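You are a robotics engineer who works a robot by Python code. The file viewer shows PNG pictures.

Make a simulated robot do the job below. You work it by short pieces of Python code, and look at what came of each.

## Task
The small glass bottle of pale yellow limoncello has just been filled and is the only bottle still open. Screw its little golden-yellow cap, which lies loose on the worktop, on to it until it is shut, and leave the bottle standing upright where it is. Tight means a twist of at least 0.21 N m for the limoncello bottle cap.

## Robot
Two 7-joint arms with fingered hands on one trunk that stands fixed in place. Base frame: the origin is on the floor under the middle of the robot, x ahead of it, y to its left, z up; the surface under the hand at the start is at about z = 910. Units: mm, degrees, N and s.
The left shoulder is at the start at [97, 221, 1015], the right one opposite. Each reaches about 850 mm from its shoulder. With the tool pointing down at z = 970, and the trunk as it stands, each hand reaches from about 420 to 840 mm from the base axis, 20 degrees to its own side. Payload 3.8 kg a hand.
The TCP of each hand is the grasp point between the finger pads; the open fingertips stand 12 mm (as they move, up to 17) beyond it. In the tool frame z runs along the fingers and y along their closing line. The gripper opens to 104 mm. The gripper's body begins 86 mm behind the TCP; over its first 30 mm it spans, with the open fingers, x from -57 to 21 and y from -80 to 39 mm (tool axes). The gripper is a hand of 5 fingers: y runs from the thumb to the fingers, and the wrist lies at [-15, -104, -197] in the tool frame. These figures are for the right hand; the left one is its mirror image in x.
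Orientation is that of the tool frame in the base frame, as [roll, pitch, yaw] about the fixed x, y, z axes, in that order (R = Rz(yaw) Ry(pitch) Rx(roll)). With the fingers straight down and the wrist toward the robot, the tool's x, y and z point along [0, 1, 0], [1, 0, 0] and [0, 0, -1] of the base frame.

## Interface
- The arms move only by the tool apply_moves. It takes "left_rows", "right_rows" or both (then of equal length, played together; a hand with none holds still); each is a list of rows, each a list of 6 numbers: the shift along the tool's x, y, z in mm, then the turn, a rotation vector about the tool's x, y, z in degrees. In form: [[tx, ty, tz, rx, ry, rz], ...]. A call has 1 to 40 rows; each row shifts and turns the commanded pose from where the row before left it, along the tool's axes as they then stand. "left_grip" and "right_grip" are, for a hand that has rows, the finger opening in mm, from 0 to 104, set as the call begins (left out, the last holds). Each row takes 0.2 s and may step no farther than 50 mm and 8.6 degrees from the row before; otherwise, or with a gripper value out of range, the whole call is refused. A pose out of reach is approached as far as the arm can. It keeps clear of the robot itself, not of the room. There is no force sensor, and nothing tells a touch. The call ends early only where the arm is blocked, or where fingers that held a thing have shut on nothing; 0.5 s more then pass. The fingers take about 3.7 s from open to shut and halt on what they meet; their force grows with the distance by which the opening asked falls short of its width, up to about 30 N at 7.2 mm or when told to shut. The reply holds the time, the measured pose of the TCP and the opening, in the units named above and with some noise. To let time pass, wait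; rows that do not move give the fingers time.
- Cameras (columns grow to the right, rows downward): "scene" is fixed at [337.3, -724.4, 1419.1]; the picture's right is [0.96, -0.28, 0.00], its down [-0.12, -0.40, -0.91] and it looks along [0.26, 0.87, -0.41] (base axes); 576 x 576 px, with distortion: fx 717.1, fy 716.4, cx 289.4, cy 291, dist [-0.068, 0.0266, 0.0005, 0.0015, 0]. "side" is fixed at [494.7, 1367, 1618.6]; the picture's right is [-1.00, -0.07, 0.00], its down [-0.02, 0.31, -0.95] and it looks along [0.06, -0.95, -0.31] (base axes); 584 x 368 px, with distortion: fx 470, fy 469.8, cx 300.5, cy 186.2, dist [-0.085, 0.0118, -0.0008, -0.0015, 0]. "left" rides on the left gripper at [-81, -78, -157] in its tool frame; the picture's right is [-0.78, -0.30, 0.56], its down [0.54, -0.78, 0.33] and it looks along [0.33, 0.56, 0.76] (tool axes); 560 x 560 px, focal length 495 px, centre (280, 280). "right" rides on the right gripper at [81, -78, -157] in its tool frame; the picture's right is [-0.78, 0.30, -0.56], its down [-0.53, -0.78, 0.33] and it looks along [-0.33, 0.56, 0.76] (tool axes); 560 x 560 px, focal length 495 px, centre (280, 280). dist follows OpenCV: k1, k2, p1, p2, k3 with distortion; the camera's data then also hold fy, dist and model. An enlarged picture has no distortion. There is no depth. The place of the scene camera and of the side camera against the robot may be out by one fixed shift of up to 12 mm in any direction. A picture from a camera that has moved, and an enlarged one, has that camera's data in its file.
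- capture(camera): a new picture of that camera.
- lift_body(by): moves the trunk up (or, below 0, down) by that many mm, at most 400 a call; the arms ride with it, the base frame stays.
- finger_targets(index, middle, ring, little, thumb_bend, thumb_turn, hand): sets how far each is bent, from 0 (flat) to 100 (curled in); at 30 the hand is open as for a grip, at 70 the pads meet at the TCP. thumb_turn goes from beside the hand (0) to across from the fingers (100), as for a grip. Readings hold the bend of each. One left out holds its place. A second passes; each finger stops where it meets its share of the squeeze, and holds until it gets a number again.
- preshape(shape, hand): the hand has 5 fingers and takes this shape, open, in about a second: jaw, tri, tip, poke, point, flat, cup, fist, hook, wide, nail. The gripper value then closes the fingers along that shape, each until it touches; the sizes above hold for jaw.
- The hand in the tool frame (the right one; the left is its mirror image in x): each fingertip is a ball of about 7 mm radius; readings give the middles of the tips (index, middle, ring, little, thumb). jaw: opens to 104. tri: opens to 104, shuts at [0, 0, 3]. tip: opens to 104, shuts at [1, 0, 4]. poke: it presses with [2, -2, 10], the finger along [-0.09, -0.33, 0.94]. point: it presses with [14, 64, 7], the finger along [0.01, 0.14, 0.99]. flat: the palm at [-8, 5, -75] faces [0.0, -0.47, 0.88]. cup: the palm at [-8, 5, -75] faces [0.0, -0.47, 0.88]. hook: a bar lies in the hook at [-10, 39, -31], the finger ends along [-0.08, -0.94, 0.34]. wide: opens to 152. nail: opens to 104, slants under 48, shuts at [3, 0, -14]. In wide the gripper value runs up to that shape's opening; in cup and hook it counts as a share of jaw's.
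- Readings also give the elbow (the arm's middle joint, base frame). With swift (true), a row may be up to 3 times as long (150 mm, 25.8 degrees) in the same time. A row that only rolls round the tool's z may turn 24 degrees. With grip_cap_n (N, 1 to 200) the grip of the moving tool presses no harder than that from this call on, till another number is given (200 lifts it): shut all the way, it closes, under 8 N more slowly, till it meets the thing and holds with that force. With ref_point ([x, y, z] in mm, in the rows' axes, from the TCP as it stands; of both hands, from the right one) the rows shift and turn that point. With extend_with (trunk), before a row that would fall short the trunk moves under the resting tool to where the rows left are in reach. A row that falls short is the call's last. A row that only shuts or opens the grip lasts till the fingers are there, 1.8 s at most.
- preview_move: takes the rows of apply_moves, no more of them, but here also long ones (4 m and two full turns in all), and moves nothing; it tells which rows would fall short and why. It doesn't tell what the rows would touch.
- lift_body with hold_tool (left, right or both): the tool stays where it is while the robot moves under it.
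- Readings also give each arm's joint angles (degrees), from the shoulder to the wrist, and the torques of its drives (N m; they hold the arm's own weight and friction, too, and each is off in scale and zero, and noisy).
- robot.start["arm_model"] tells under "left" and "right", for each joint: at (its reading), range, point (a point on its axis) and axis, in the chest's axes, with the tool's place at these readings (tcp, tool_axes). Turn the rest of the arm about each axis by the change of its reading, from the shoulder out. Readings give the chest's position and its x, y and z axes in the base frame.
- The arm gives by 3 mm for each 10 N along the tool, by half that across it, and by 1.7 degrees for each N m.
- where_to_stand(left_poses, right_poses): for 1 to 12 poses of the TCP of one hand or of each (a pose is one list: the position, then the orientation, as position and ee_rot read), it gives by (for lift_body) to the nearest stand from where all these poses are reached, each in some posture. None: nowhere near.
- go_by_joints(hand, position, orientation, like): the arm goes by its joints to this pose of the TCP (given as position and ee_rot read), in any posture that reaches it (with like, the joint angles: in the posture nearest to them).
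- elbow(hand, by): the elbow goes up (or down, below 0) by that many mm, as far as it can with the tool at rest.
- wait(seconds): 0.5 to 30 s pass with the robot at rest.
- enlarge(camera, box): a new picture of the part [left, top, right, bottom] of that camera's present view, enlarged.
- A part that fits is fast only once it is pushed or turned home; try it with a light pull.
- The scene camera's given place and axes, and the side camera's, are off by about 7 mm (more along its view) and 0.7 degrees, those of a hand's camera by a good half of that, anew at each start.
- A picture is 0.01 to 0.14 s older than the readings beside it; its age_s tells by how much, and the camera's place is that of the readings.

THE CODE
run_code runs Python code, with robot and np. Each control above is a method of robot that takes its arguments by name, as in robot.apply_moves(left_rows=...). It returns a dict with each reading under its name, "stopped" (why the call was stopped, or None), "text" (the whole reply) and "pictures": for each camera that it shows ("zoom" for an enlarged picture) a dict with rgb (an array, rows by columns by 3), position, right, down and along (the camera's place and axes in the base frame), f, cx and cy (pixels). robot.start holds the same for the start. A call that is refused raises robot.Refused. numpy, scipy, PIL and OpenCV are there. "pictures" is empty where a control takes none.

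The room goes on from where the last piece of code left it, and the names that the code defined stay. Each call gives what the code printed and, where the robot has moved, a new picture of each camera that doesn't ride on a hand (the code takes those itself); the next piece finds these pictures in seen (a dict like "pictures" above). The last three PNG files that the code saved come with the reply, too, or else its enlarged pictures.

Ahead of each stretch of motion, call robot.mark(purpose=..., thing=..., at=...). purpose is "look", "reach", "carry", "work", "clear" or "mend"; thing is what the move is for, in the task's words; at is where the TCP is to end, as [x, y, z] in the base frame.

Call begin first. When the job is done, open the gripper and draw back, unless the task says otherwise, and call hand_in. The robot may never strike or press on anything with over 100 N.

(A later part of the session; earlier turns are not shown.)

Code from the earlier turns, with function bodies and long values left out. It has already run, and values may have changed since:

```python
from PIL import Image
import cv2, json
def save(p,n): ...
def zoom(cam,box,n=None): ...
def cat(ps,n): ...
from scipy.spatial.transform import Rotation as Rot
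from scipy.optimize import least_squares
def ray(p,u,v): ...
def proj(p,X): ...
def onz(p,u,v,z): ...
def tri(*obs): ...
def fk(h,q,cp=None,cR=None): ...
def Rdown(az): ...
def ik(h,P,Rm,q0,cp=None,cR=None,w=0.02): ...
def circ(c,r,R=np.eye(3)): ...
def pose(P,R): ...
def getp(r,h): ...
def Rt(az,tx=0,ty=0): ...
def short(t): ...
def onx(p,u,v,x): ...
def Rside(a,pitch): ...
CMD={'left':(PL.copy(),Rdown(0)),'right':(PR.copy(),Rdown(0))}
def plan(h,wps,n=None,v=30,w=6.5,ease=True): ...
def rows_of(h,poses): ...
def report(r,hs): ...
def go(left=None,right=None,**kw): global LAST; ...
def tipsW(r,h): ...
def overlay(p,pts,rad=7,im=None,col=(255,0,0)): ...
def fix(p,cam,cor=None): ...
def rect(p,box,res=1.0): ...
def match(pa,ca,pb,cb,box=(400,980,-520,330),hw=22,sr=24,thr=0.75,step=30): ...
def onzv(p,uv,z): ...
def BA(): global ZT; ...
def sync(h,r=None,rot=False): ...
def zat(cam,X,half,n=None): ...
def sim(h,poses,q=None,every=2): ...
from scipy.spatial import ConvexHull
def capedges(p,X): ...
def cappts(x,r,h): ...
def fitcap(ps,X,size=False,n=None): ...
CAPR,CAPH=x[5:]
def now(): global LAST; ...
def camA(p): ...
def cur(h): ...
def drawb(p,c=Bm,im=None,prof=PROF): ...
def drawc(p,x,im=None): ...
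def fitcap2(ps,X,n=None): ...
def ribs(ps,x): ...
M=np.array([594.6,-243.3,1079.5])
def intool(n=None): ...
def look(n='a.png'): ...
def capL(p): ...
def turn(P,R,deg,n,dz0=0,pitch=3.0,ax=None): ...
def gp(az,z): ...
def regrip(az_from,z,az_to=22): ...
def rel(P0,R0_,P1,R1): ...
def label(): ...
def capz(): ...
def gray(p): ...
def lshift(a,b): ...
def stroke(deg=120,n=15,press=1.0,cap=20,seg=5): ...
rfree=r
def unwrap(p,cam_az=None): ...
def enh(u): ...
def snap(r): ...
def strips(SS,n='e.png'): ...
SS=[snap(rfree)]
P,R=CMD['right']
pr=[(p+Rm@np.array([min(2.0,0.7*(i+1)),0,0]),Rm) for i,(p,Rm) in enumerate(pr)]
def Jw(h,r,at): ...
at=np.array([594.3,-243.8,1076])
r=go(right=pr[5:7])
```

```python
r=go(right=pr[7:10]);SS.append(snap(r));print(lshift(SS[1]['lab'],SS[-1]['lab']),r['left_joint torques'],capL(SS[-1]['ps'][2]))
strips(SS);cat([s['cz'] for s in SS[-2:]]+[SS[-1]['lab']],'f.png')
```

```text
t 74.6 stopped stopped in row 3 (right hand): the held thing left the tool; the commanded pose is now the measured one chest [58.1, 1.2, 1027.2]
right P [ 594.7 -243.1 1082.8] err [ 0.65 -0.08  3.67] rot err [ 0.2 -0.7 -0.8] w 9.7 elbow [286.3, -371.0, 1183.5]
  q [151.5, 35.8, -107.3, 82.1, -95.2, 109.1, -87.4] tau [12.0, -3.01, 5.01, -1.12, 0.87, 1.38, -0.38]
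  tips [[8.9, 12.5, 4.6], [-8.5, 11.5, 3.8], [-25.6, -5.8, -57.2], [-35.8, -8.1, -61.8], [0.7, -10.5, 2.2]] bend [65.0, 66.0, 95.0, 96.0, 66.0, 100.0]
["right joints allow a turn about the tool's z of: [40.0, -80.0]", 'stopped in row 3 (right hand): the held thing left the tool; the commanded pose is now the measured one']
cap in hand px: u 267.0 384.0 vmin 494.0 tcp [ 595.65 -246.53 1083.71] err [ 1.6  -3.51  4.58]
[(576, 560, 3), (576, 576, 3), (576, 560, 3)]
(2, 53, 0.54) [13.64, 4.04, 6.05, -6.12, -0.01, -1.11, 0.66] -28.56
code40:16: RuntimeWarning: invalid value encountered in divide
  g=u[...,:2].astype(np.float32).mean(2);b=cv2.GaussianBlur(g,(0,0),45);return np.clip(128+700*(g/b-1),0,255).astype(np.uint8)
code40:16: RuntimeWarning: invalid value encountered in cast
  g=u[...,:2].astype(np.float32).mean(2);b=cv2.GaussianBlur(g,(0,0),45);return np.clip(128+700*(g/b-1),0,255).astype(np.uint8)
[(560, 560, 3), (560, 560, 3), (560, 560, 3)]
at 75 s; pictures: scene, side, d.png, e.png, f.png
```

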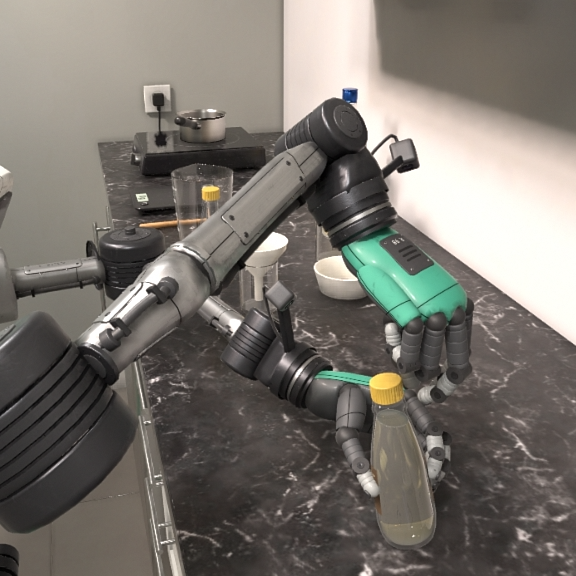

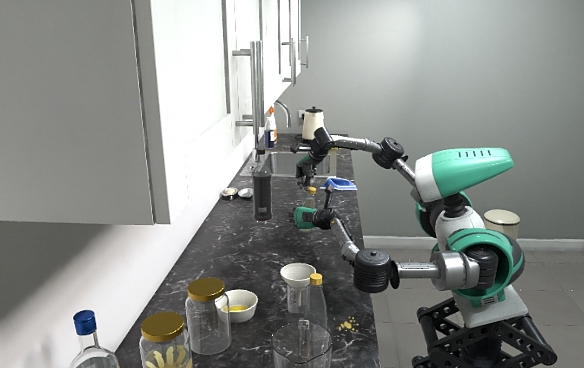

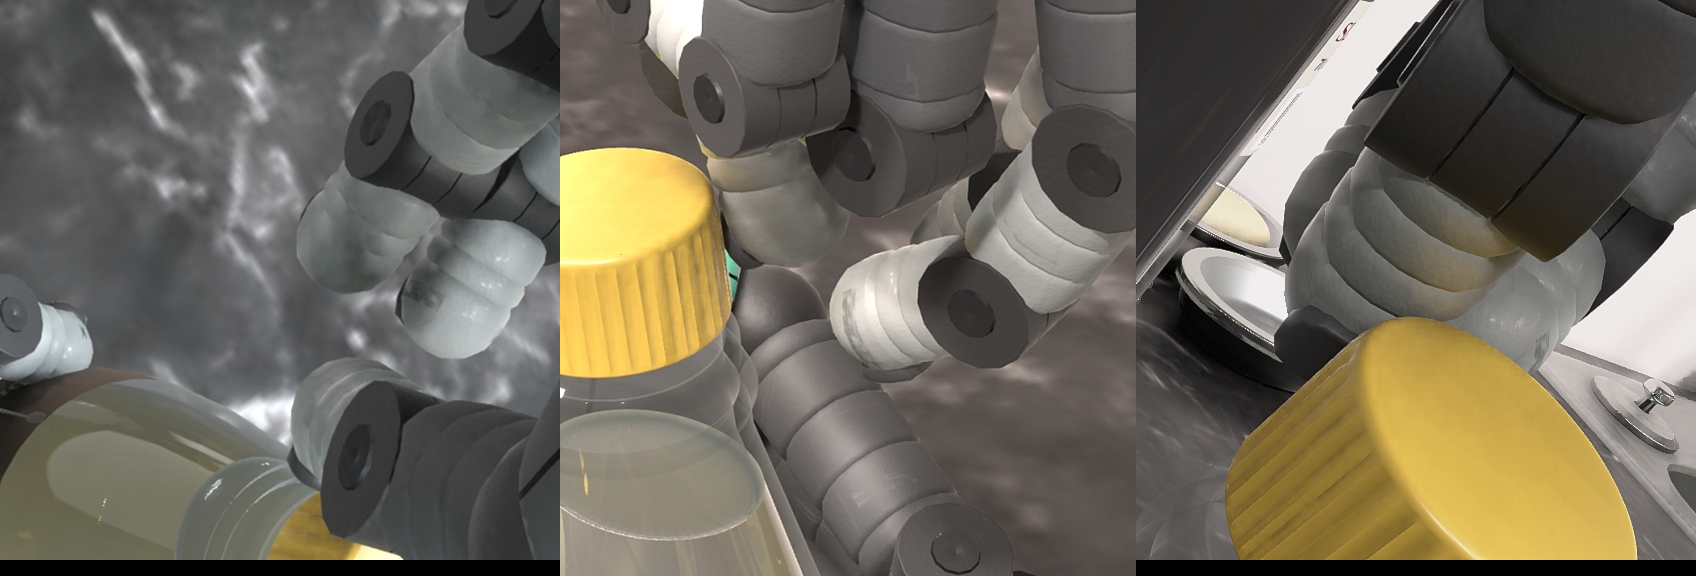

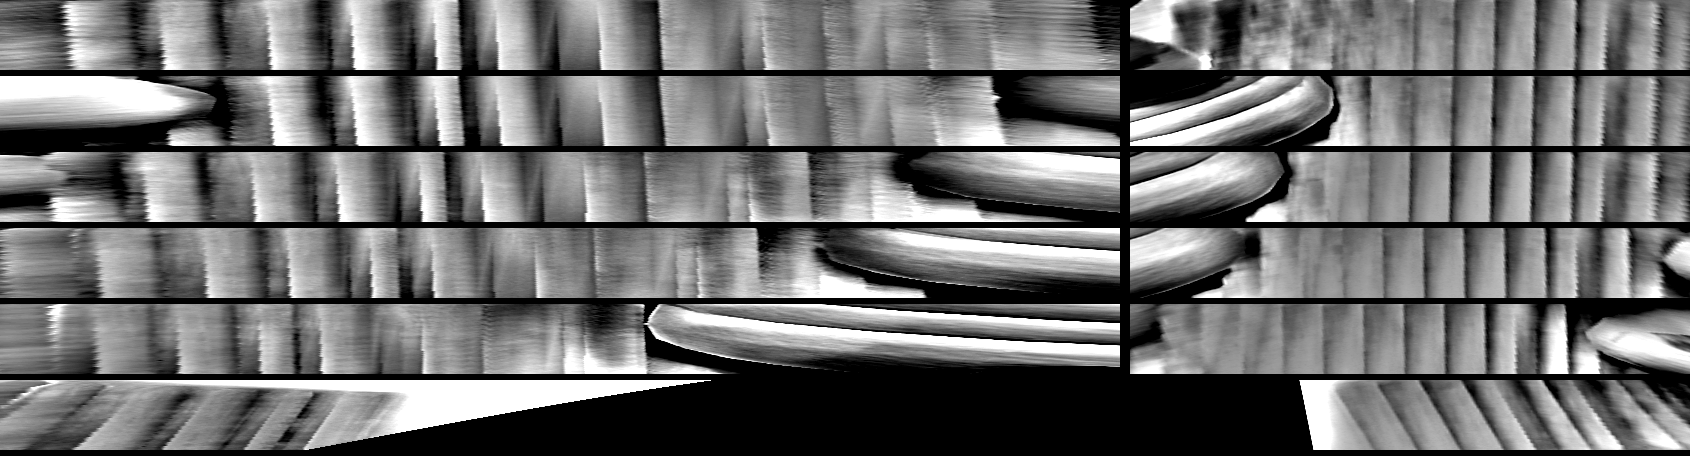

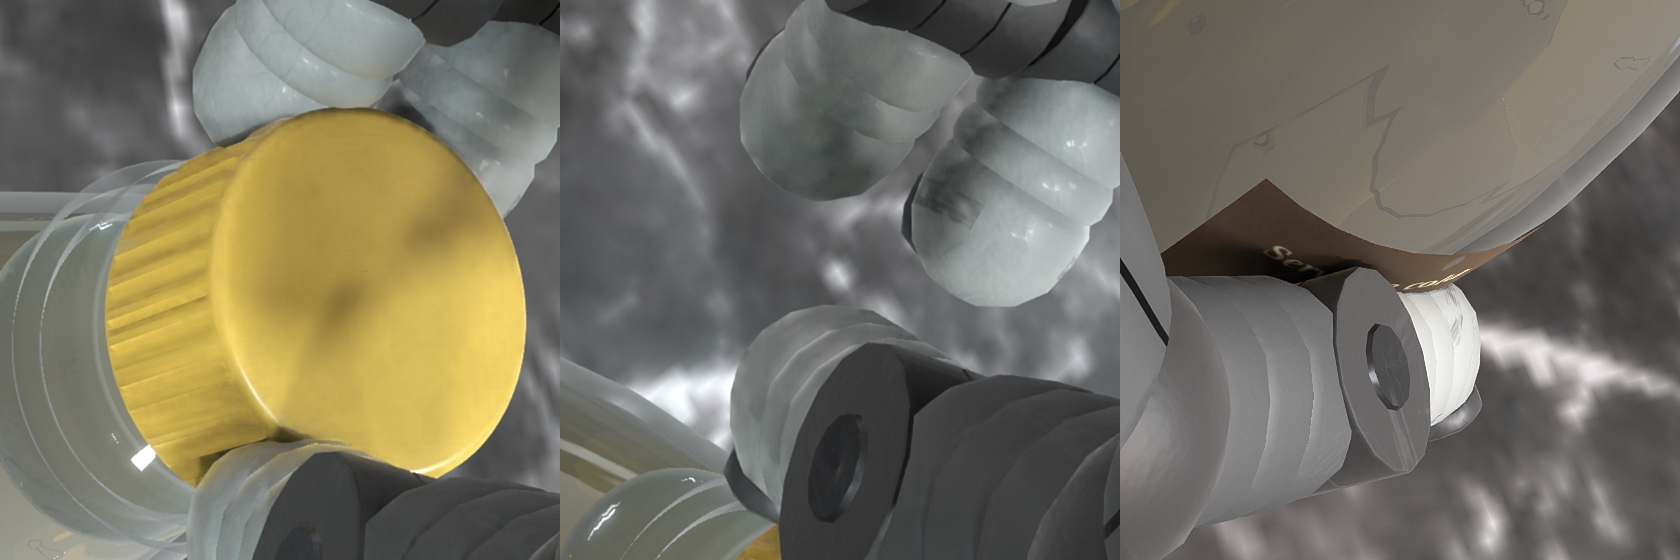

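```python
rslip=r
report(r,['left'])
X=[590,-243,1000]
w=[zat('scene',X,105),zat('side',X,38),fix(robot.capture(camera='left')['pictures']['left'],'left'),fix(robot.capture(camera='right')['pictures']['right'],'right')]
cat([drawb(p) for p in w[:2]],'g.png');cat([drawb(p) for p in w[2:]],'h.png')
X=[570,-230,1078]
pp=[zat('scene',X,45),zat('side',X,18),zat('left',X,110)]
x=fitcap(pp,np.array([568,-230,1083.]),n='i.png');ribs([pp[0],pp[2]],x)
print(tipsW(r,'right'),tipsW(r,'left'))
```

```text
t 74.6 stopped stopped in row 3 (right hand): the held thing left the tool; the commanded pose is now the measured one chest [58.1, 1.2, 1027.2]
left P [ 589.  -244.6  980.4] err [-4.43 -0.9   4.4 ] rot err [-0.2  -2.28 -0.54] w 36.3 elbow [389.2, 261.5, 1020.9]
  q [108.8, 13.6, -87.7, 90.2, 39.9, -29.9, 128.5] tau [13.64, 4.04, 6.05, -6.12, -0.01, -1.11, 0.66]
  tips [[-7.0, 23.4, 3.1], [11.5, 26.9, 2.1], [26.9, 28.4, 0.1], [43.0, 24.7, -11.9], [3.5, -35.4, 3.4]] bend [58.0, 56.0, 54.0, 59.0, 58.0, 100.0]
["right joints allow a turn about the tool's z of: [40.0, -80.0]", 'stopped in row 3 (right hand): the held thing left the tool; the commanded pose is now the measured one']
[(576, 576, 3), (576, 584, 3)]
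[(560, 560, 3), (560, 560, 3)]
[(576, 576, 3), (576, 584, 3), (576, 560, 3)]
cap fit [ 566.62 -228.4  1082.68   -5.36   -9.87] med res 0.143
  lean toward [-0.91  0.42  0.  ] 9.57 5016
  lean toward [ 0.89  0.45 -0.  ] -6.09 14616
lean xy [-8.75  3.88] rotvec [np.float64(-3.8808534020857874), np.float64(-8.751868865675403)]
[[ 608.84 -249.17 1078.35]
 [ 593.43 -257.33 1078.94]
 [ 569.1  -251.59 1139.66]
 [ 559.13 -254.92 1144.13]
 [ 589.89 -233.75 1080.57]] [[ 611.9  -251.11  986.67]
 [ 616.41 -243.48  970.03]
 [ 618.78 -235.98  956.55]
 [ 616.27 -218.71  945.95]
 [ 553.76 -244.89  974.48]]
at 75 s; pictures: g.png, h.png, i.png
```

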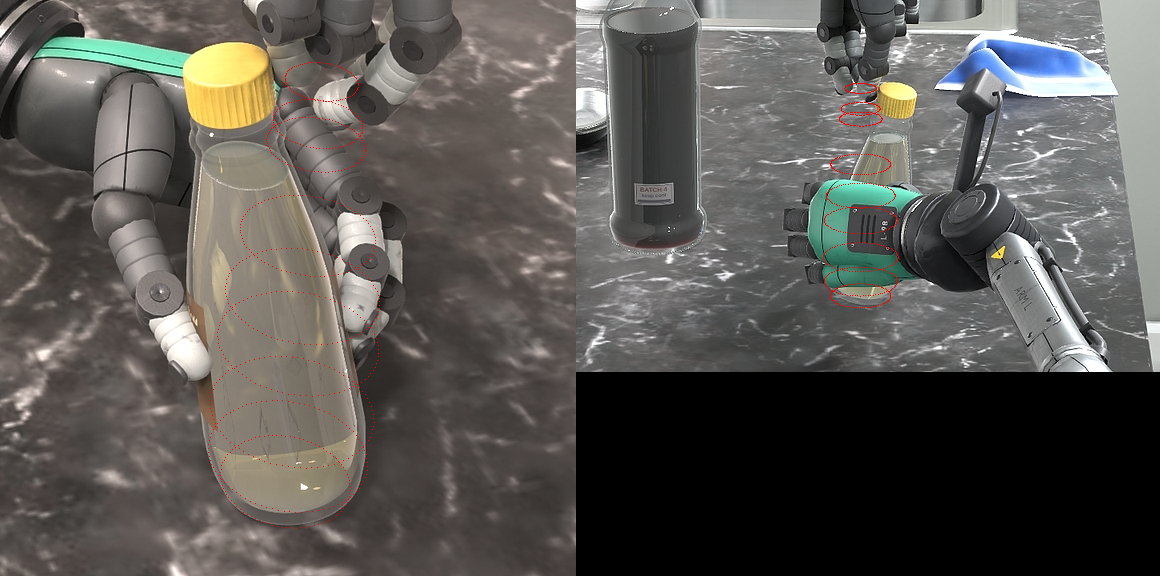

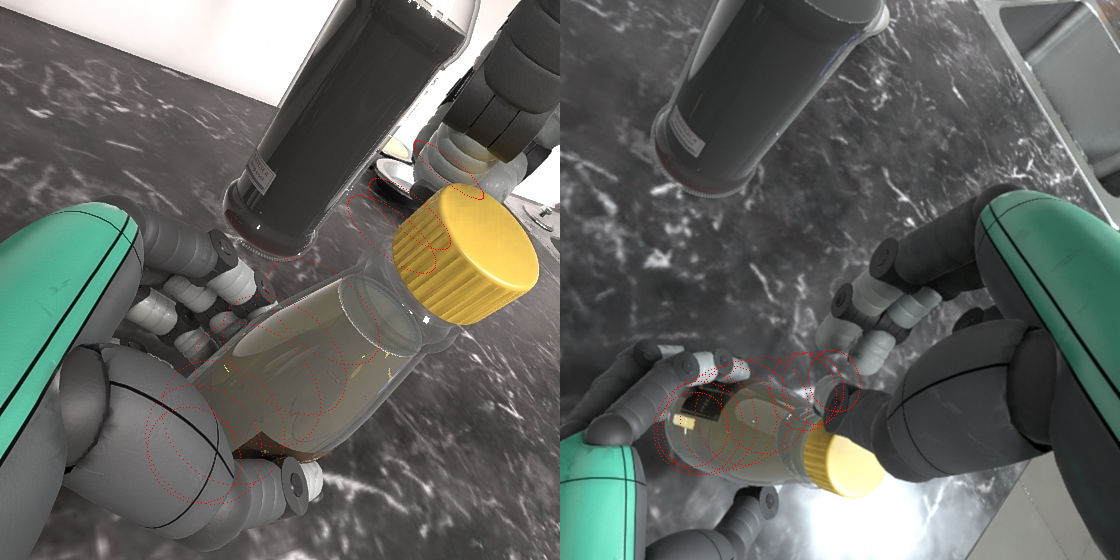

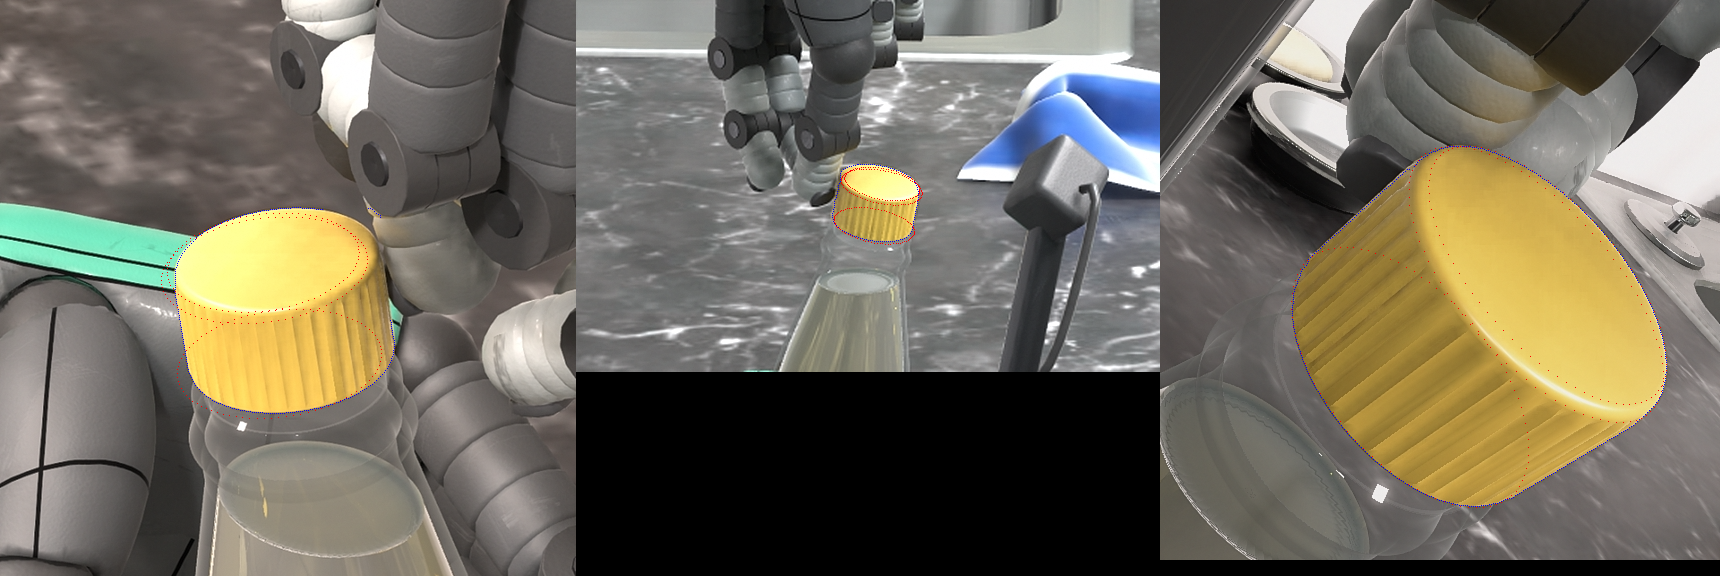

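```python
L_ok=CMD['left']
CMD['right']=getp(r,'right');P,R=CMD['right']
tgt=P+[33,-18,0]
robot.mark(purpose='mend',thing='limoncello bottle',at=[float(v) for v in tgt])
r=go(right=plan('right',[(tgt,R)],n=8));report(r,['left']);print(cur('left')[0])
X=[594,-243,1000]
w=[zat('scene',X,105),zat('side',X,38),fix(robot.capture(camera='left')['pictures']['left'],'left')]
cat([drawb(p) for p in w],'g.png')
SS.append(snap(r));strips(SS[:5]+SS[6:])
ps,sd=SS[-1]['ps'],SS[-1]['sd']
x=fitcap([ps[1],sd],np.array([590,-240,1083.]));ribs(ps[1:],x)
```

```text
t 76.7 stopped None chest [60.9, -0.6, 1025.9]
right P [ 625.9 -260.8 1080.5] err [-1.8  0.3 -2.3] rot err [-0.09  0.53  0.5 ] w 8.5 elbow [297.2, -359.8, 1179.1]
  q [149.1, 33.2, -108.2, 73.8, -97.4, 106.1, -93.1] tau [14.78, -1.59, 5.32, -2.98, -0.87, -0.1, -0.02]
  tips [[8.9, 12.5, 4.6], [-8.5, 11.5, 3.8], [-25.3, -6.9, -55.0], [-35.8, -8.1, -61.8], [-2.8, -14.8, 4.3]] bend [65.0, 66.0, 95.0, 96.0, 67.0, 100.0]
["right joints allow a turn about the tool's z of: [40.0, -80.0]"]
t 76.7 stopped None chest [60.9, -0.6, 1025.9]
left P [ 593.4 -243.3  977.7] err [-0.03  0.4   1.7 ] rot err [-0.05 -0.9  -0.37] w 37.6 elbow [387.6, 259.5, 1021.4]
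  q [109.1, 13.3, -88.0, 89.4, 41.6, -29.7, 128.1] tau [17.95, 1.25, 9.49, -2.26, -0.43, 1.21, 0.12]
  tips [[-4.6, 27.5, 3.9], [12.5, 28.8, 3.1], [26.2, 25.1, 0.0], [43.0, 24.7, -11.9], [-8.3, -28.9, 2.4]] bend [54.0, 54.0, 57.0, 59.0, 55.0, 96.0]
["right joints allow a turn about the tool's z of: [40.0, -80.0]"]
[ 593.89 -243.79  977.17]
[(576, 576, 3), (576, 584, 3), (576, 560, 3)]
cap in hand px: u 193.0 317.0 vmin 543.0 tcp [ 627.98 -261.31 1080.91] err [ 0.28 -0.21 -1.89]
[(576, 560, 3), (576, 576, 3), (576, 560, 3)]
cap fit [ 608.32 -230.15 1081.37   58.26   -2.19] med res 0.657
  lean toward [-0.88  0.48  0.  ] -1.78 1662
  lean toward [ 0.77  0.64 -0.  ] 13.91 11648
lean xy [ 8.43 11.59] rotvec [np.float64(-11.585488868427522), np.float64(8.432746116767973)]
at 77 s; pictures: scene, side, g.png, d.png, e.png
```

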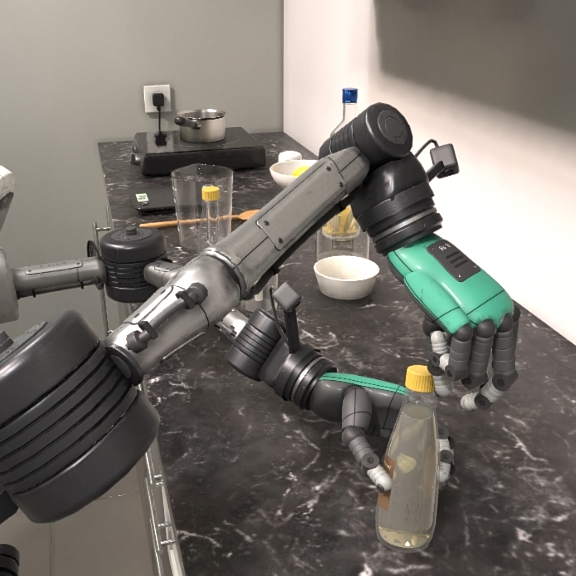

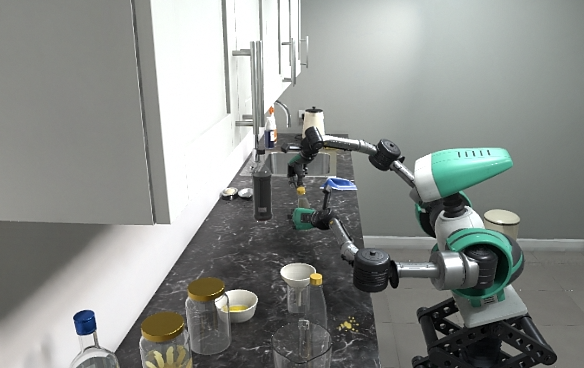

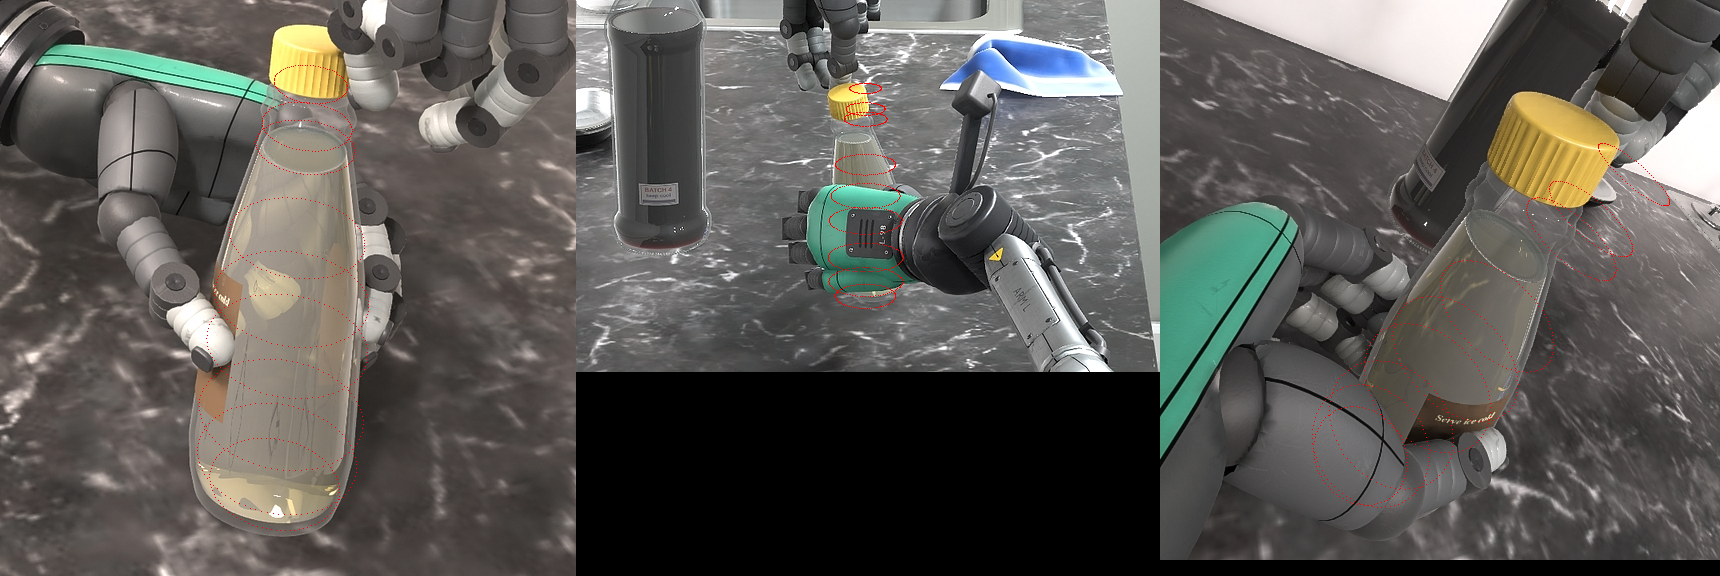

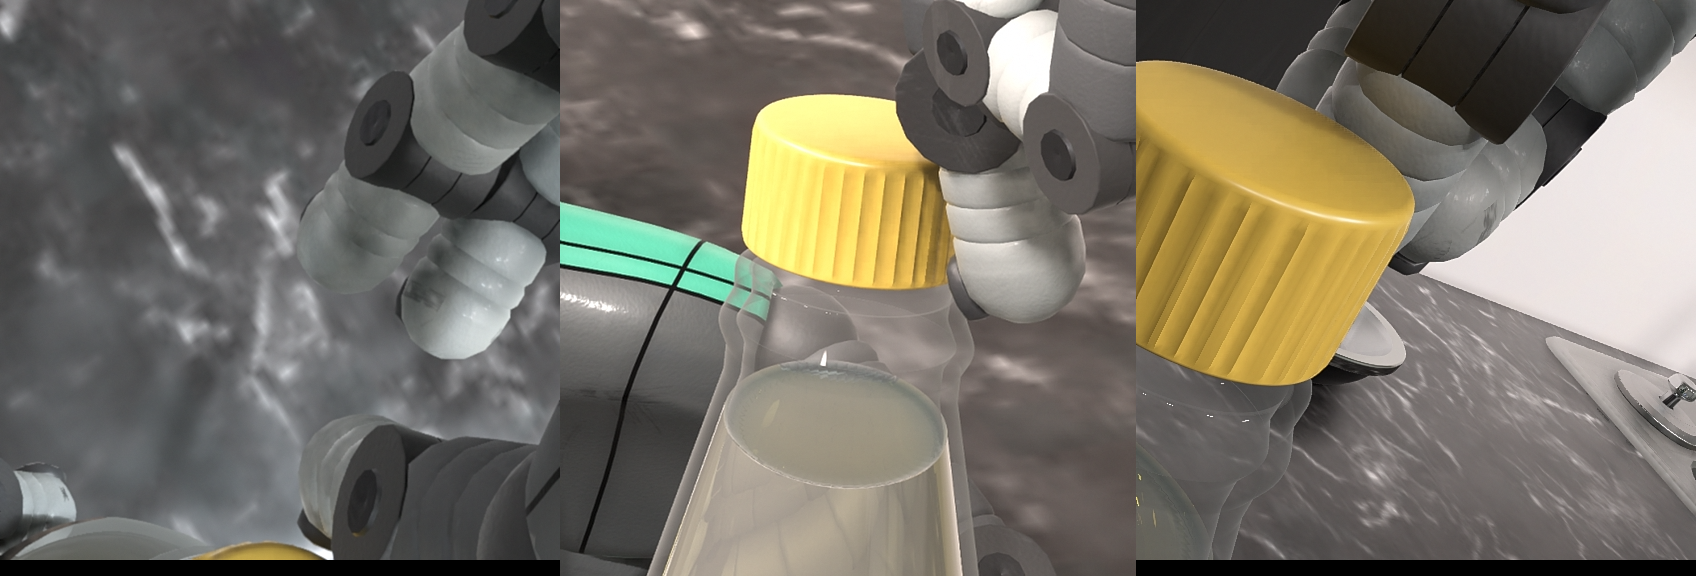

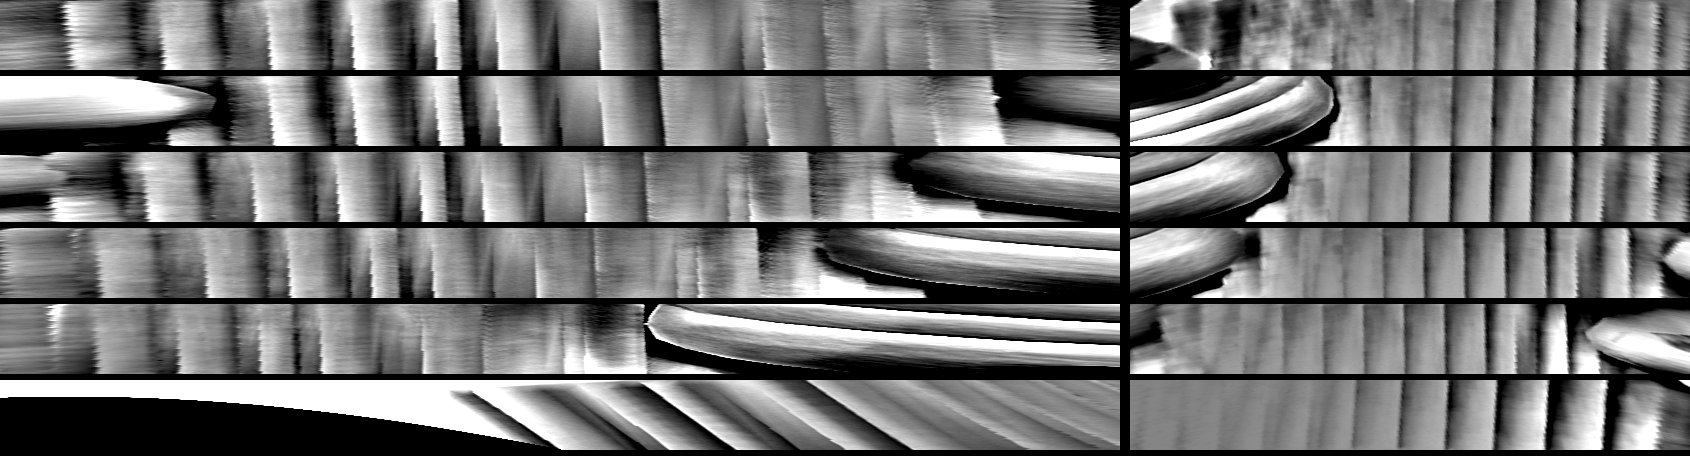

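```python
X=np.array([608,-218,1078.])
pp=[zat('scene',X,40),zat('side',X,15),zat('left',X,110)]
x=fitcap(pp,np.array([608,-216,1083.]),n='i.png');ribs(pp,x)
print(tipsW(r,'right'),tipsW(r,'left'))
cat([fix(robot.capture(camera='right')['pictures']['right'],'right'),zoom('right',[200,380,340,520]),zat('side',[594,-243,925],20)],'g.png')
cat([zat('scene',tipsW(r,'right')[4],18),zat('side',tipsW(r,'right')[4],9),zat('scene',[594,-243,925],50)],'h.png')
```

```text
[(576, 576, 3), (576, 584, 3), (576, 560, 3)]
cap fit [ 606.45 -220.71 1082.67  -10.33    8.17] med res 0.15
  lean toward [-0.88  0.47  0.  ] -1.97 6272
  lean toward [ 1.    0.07 -0.  ] 9.89 614
  lean toward [ 0.74  0.67 -0.  ] 13.8 13706
lean xy [ 8.69 11.35] rotvec [np.float64(-11.354262027541687), np.float64(8.6934388312133)]
[[ 640.05 -266.75 1075.93]
 [ 624.72 -275.04 1076.67]
 [ 600.59 -268.32 1135.41]
 [ 591.   -272.83 1142.17]
 [ 615.75 -249.67 1076.19]] [[ 620.61 -249.77  980.94]
 [ 622.45 -242.7   965.4 ]
 [ 619.26 -234.56  953.8 ]
 [ 619.75 -217.24  942.67]
 [ 564.2  -247.43  984.04]]
[(560, 560, 3), (560, 560, 3), (560, 584, 3)]
[(576, 576, 3), (576, 584, 3), (576, 576, 3)]
at 77 s; pictures: i.png, g.png, h.png
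```

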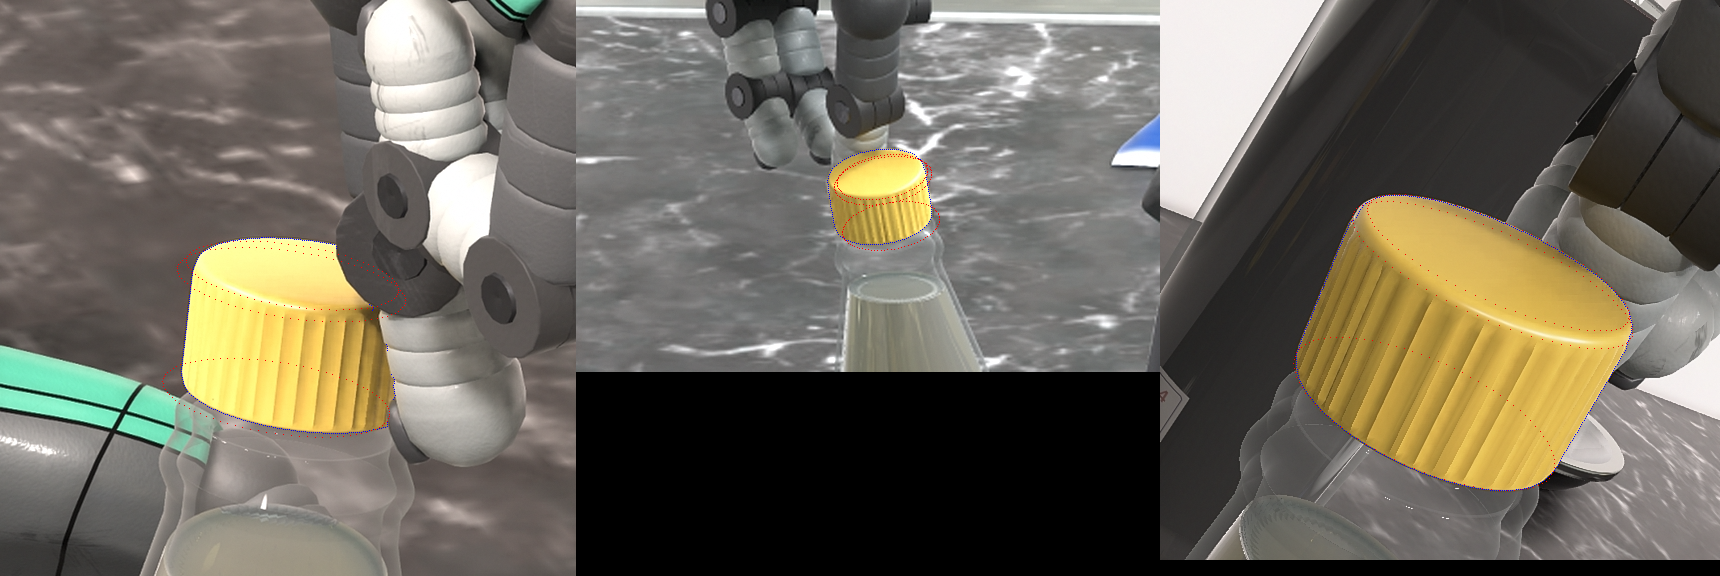

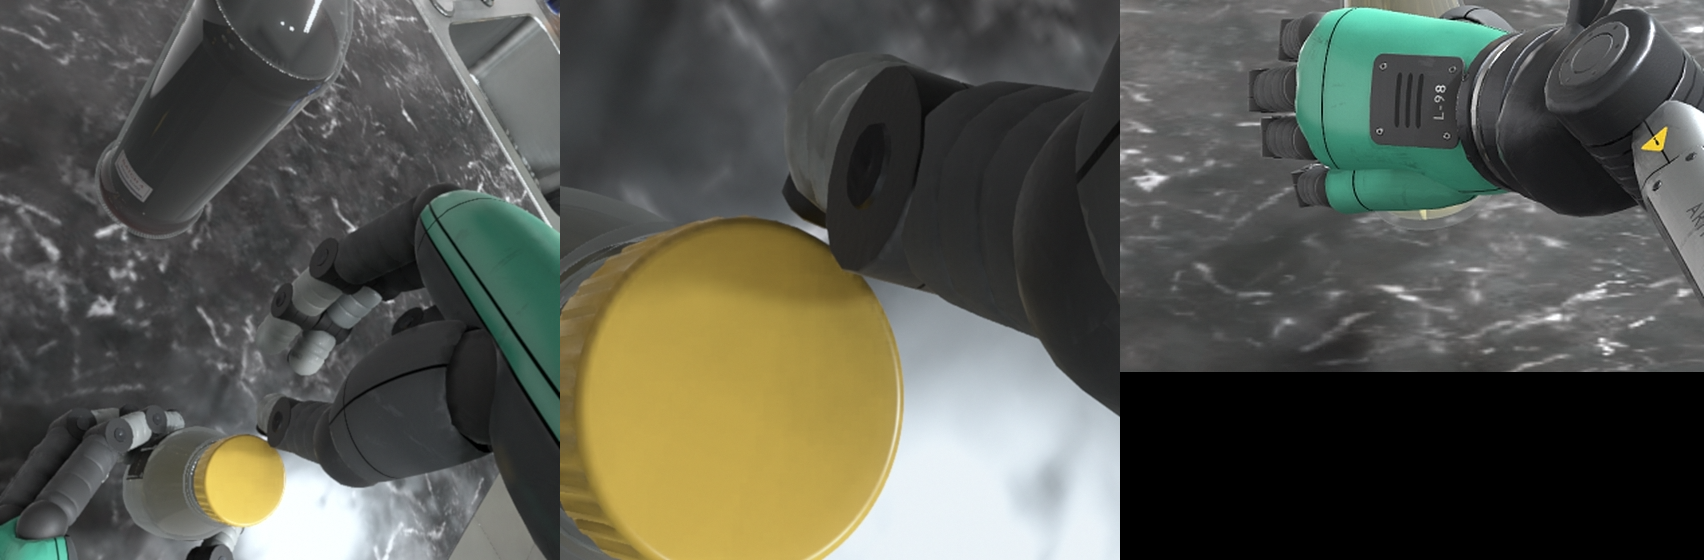

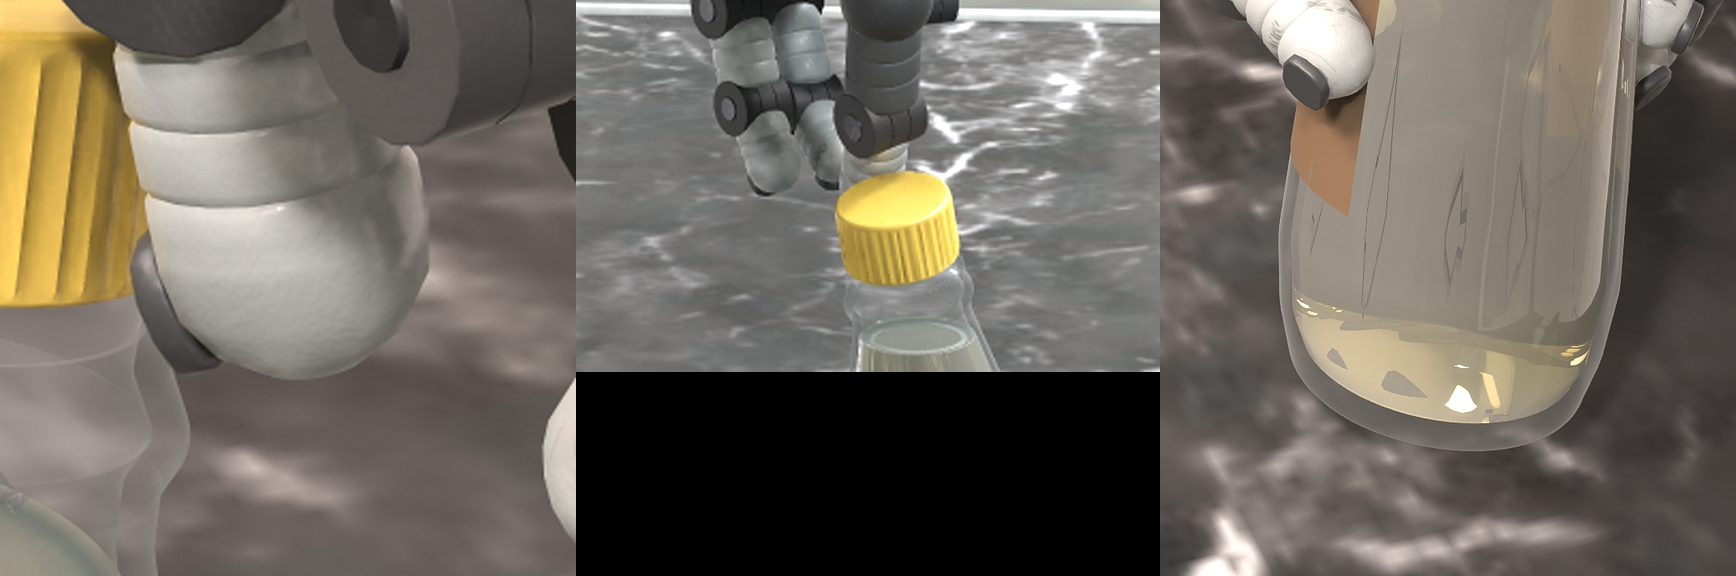

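```python
P,R=CMD['right'];pr=plan('right',[(P+[0,-2,42],R)],n=4)
P,R=CMD['left'];c=np.array([590.4,-242.2,974.5]);pl=[(P,R)]*2
for s in (0.1,0.3,0.52,0.74,0.91,1):
    Q=Rot.from_rotvec(np.radians([11.2,-8.6,0])*s).as_matrix();pl.append((c+Q@(P-c)+[4*s,0,2.0*np.sin(np.pi*s)-1.0*s*s],Q@R))
pr=pr+[pr[-1]]*(len(pl)-len(pr))
t=robot.preview_move(left_rows=rows_of('left',pl),right_rows=rows_of('right',pr))['text'];print(t)
if 'every row' in t:
    robot.mark(purpose='mend',thing='limoncello bottle',at=[float(v) for v in pl[-1][0]])
    r=go(left=pl,right=pr,right_grip=44)
    X=np.array([595,-243,1078.])
    pp=[zat('scene',X,40),zat('side',X,15),zat('left',X,110),zat('right',X,80)]
    x=fitcap([pp[0],pp[1],pp[3]],np.array([595,-243,1085.]),n='i.png');ribs(pp,x)
    X=[594,-243,1000]
    w=[zat('scene',X,105),zat('side',X,38),fix(robot.capture(camera='left')['pictures']['left'],'left')]
    cat([drawb(p) for p in w],'g.png')
```

```text
every row is in reach
left fingertips at the last pose, as now bent (base frame): [[624.0, -252.0, 984.0], [627.0, -242.0, 971.0], [626.0, -231.0, 960.0], [628.0, -212.0, 953.0], [568.0, -250.0, 978.0]]
right fingertips at the last pose, as now bent (base frame): [[641.0, -269.0, 1119.0], [625.0, -278.0, 1118.0], [601.0, -271.0, 1177.0], [592.0, -276.0, 1184.0], [617.0, -252.0, 1118.0]]
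t 78.7 stopped None chest [58.7, 0.6, 1026.3]
left P [ 597.6 -244.9  979.1] err [ 0.4  -0.9   3.99] rot err [-0.38 -0.88 -0.13] w 37.3 elbow [385.7, 245.3, 1053.0]
  q [115.5, 10.9, -91.7, 88.2, 44.0, -34.7, 120.0] tau [14.4, 3.12, 6.03, -2.69, -0.47, 0.1, -0.09]
  tips [[-5.0, 27.4, 3.7], [11.1, 28.6, 3.9], [28.0, 26.5, 0.0], [43.0, 24.7, -11.9], [-1.4, -30.4, 2.8]] bend [54.0, 53.0, 55.0, 59.0, 55.0, 100.0]
right P [ 627.6 -263.  1123.3] err [-0.1  0.1 -1.5] rot err [-0.09  0.53  0.6 ] w 39.6 elbow [297.9, -340.2, 1191.8]
  q [150.9, 29.3, -107.1, 65.1, -97.3, 108.2, -99.1] tau [14.13, -1.86, 4.74, -3.07, -0.77, -0.11, 0.03]
  tips [[9.0, 28.5, 3.4], [-9.2, 29.9, 4.0], [-25.3, -6.9, -55.0], [-35.8, -8.1, -61.8], [-0.7, -29.7, 4.0]] bend [53.0, 53.0, 95.0, 96.0, 55.0, 100.0]
["left joints allow a turn about the tool's z of: [110.0, -100.0]", "right joints allow a turn about the tool's z of: [30.0, -70.0]"]
[(576, 576, 3), (576, 584, 3), (576, 560, 3)]
cap fit [ 583.14 -237.92 1084.2    -1.86   -8.64] med res 0.22
  lean toward [-0.89  0.45  0.  ] 6.45 6670
  lean toward [ 1.    0.05 -0.  ] -5.86 946
  lean toward [ 0.72  0.69 -0.  ] -3.25 14408
  lean toward [ 0.73 -0.68  0.  ] -5.23 3986
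lean xy [-6.04  1.58] rotvec [np.float64(-1.5775639120474547), np.float64(-6.042201310722735)]
[(576, 576, 3), (576, 584, 3), (576, 560, 3)]
at 79 s; pictures: scene, side, i.png, g.png
```

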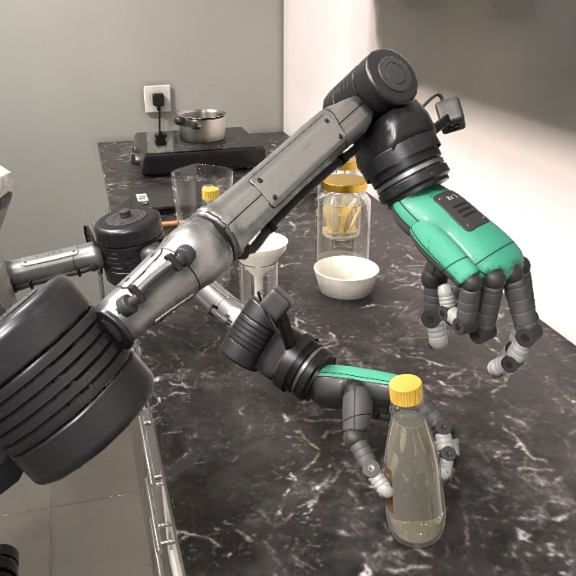

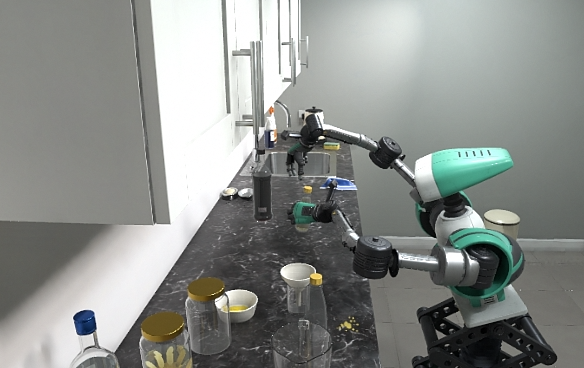

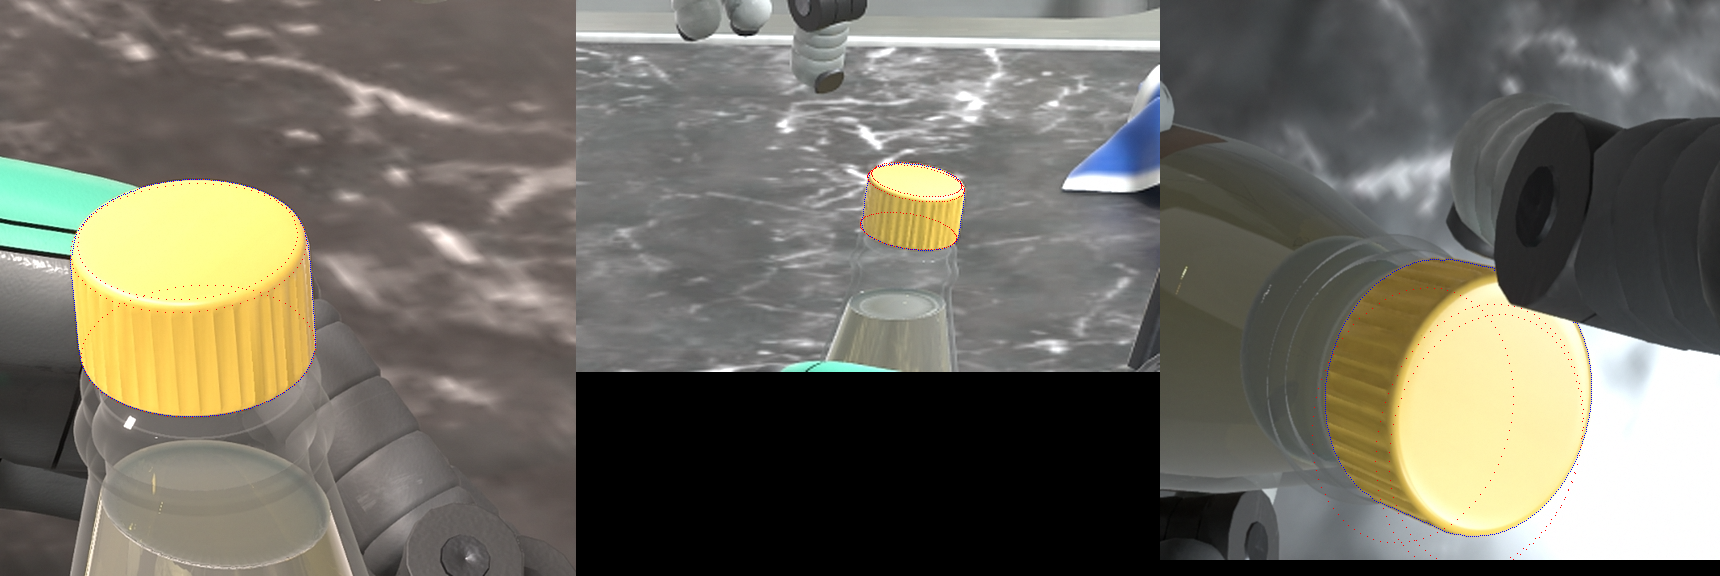

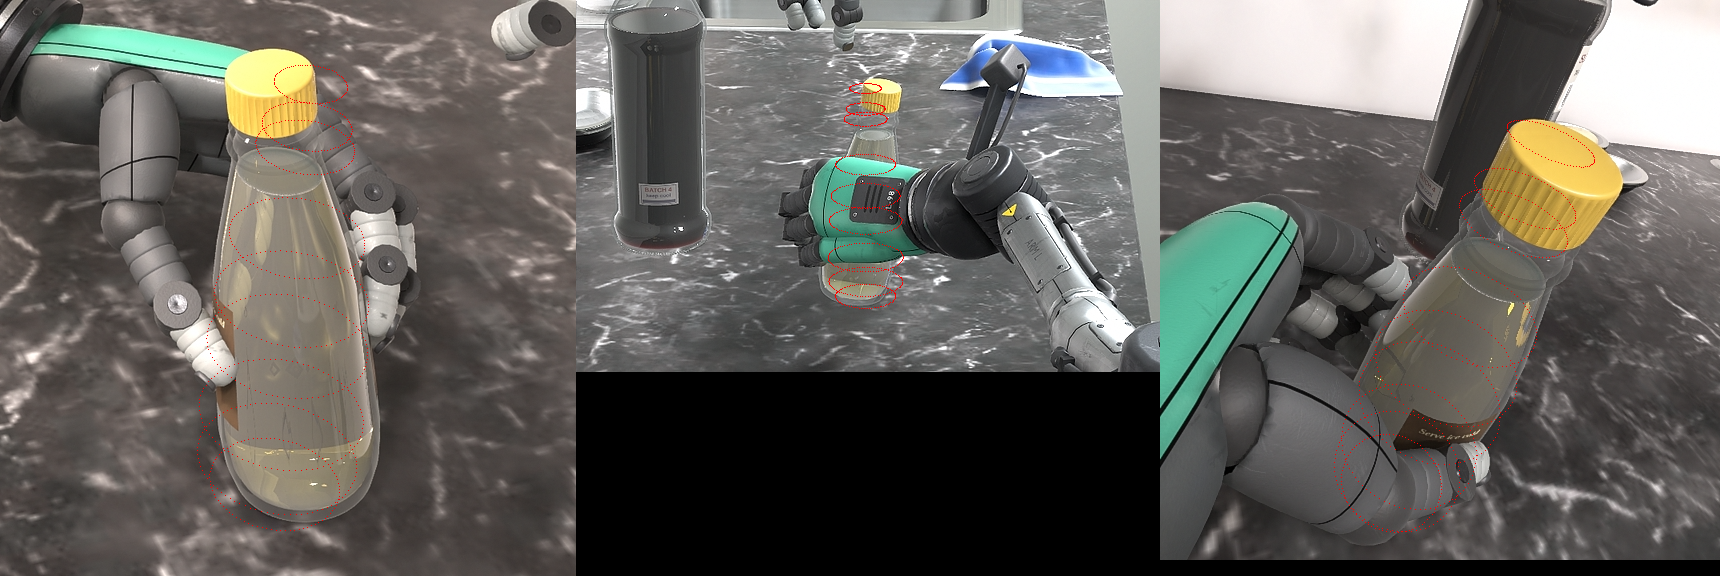

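```python
P,R=CMD['left'];c=np.array([580,-237,912.4]);pl=[]
for s in (0.15,0.42,0.72,0.92,1):
    Q=Rot.from_rotvec(np.radians([1.5,5.5,0])*s).as_matrix();pl.append((c+Q@(P-c)+[0,0,0.7*s],Q@R))
robot.mark(purpose='mend',thing='limoncello bottle',at=[float(v) for v in pl[-1][0]])
r=go(left=pl,grip_cap_n=14)
X=np.array([600,-243,1078.])
pp=[zat('scene',X,40),zat('side',X,15),zat('left',X,100),zat('right',X,80)]
x=fitcap([pp[0],pp[1],pp[3]],np.array([600,-243,1084.]),n='i.png');tl_=ribs(pp,x)
X=[594,-243,1000]
w=[zat('scene',X,105),zat('side',X,38),fix(robot.capture(camera='left')['pictures']['left'],'left')]
cat([drawb(p,np.r_[x[:2],1080]) for p in w],'g.png')
```

```text
t 80.2 stopped None chest [58.4, -0.0, 1025.8]
left P [ 602.9 -246.   977. ] err [-0.22 -0.38  3.33] rot err [-0.18 -0.72 -0.4 ] w 42.3 elbow [387.1, 241.0, 1070.8]
  q [119.2, 9.1, -93.8, 83.6, 58.7, -33.7, 113.0] tau [15.05, 2.61, 6.08, -3.25, -0.43, 0.19, -0.1]
  tips [[-6.9, 27.2, 3.6], [11.0, 29.4, 4.4], [28.0, 26.5, 0.0], [43.0, 24.7, -11.9], [-0.3, -32.2, 2.5]] bend [55.0, 53.0, 55.0, 59.0, 55.0, 100.0]
["left joints allow a turn about the tool's z of: [110.0, -80.0]"]
[(576, 576, 3), (576, 584, 3), (576, 560, 3)]
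cap fit [ 596.06 -239.79 1084.01   -1.3    -4.02] med res 0.228
  lean toward [-0.88  0.47  0.  ] 2.95 6842
  lean toward [ 1.    0.06 -0.  ] -1.87 962
  lean toward [ 0.74  0.67 -0.  ] -0.78 17256
  lean toward [ 0.8 -0.6  0. ] -1.36 2344
lean xy [-1.97  0.87] rotvec [np.float64(-0.8707371970223665), np.float64(-1.9689735728417224)]
[(576, 576, 3), (576, 584, 3), (576, 560, 3)]
at 80 s; pictures: scene, side, i.png, g.png
```

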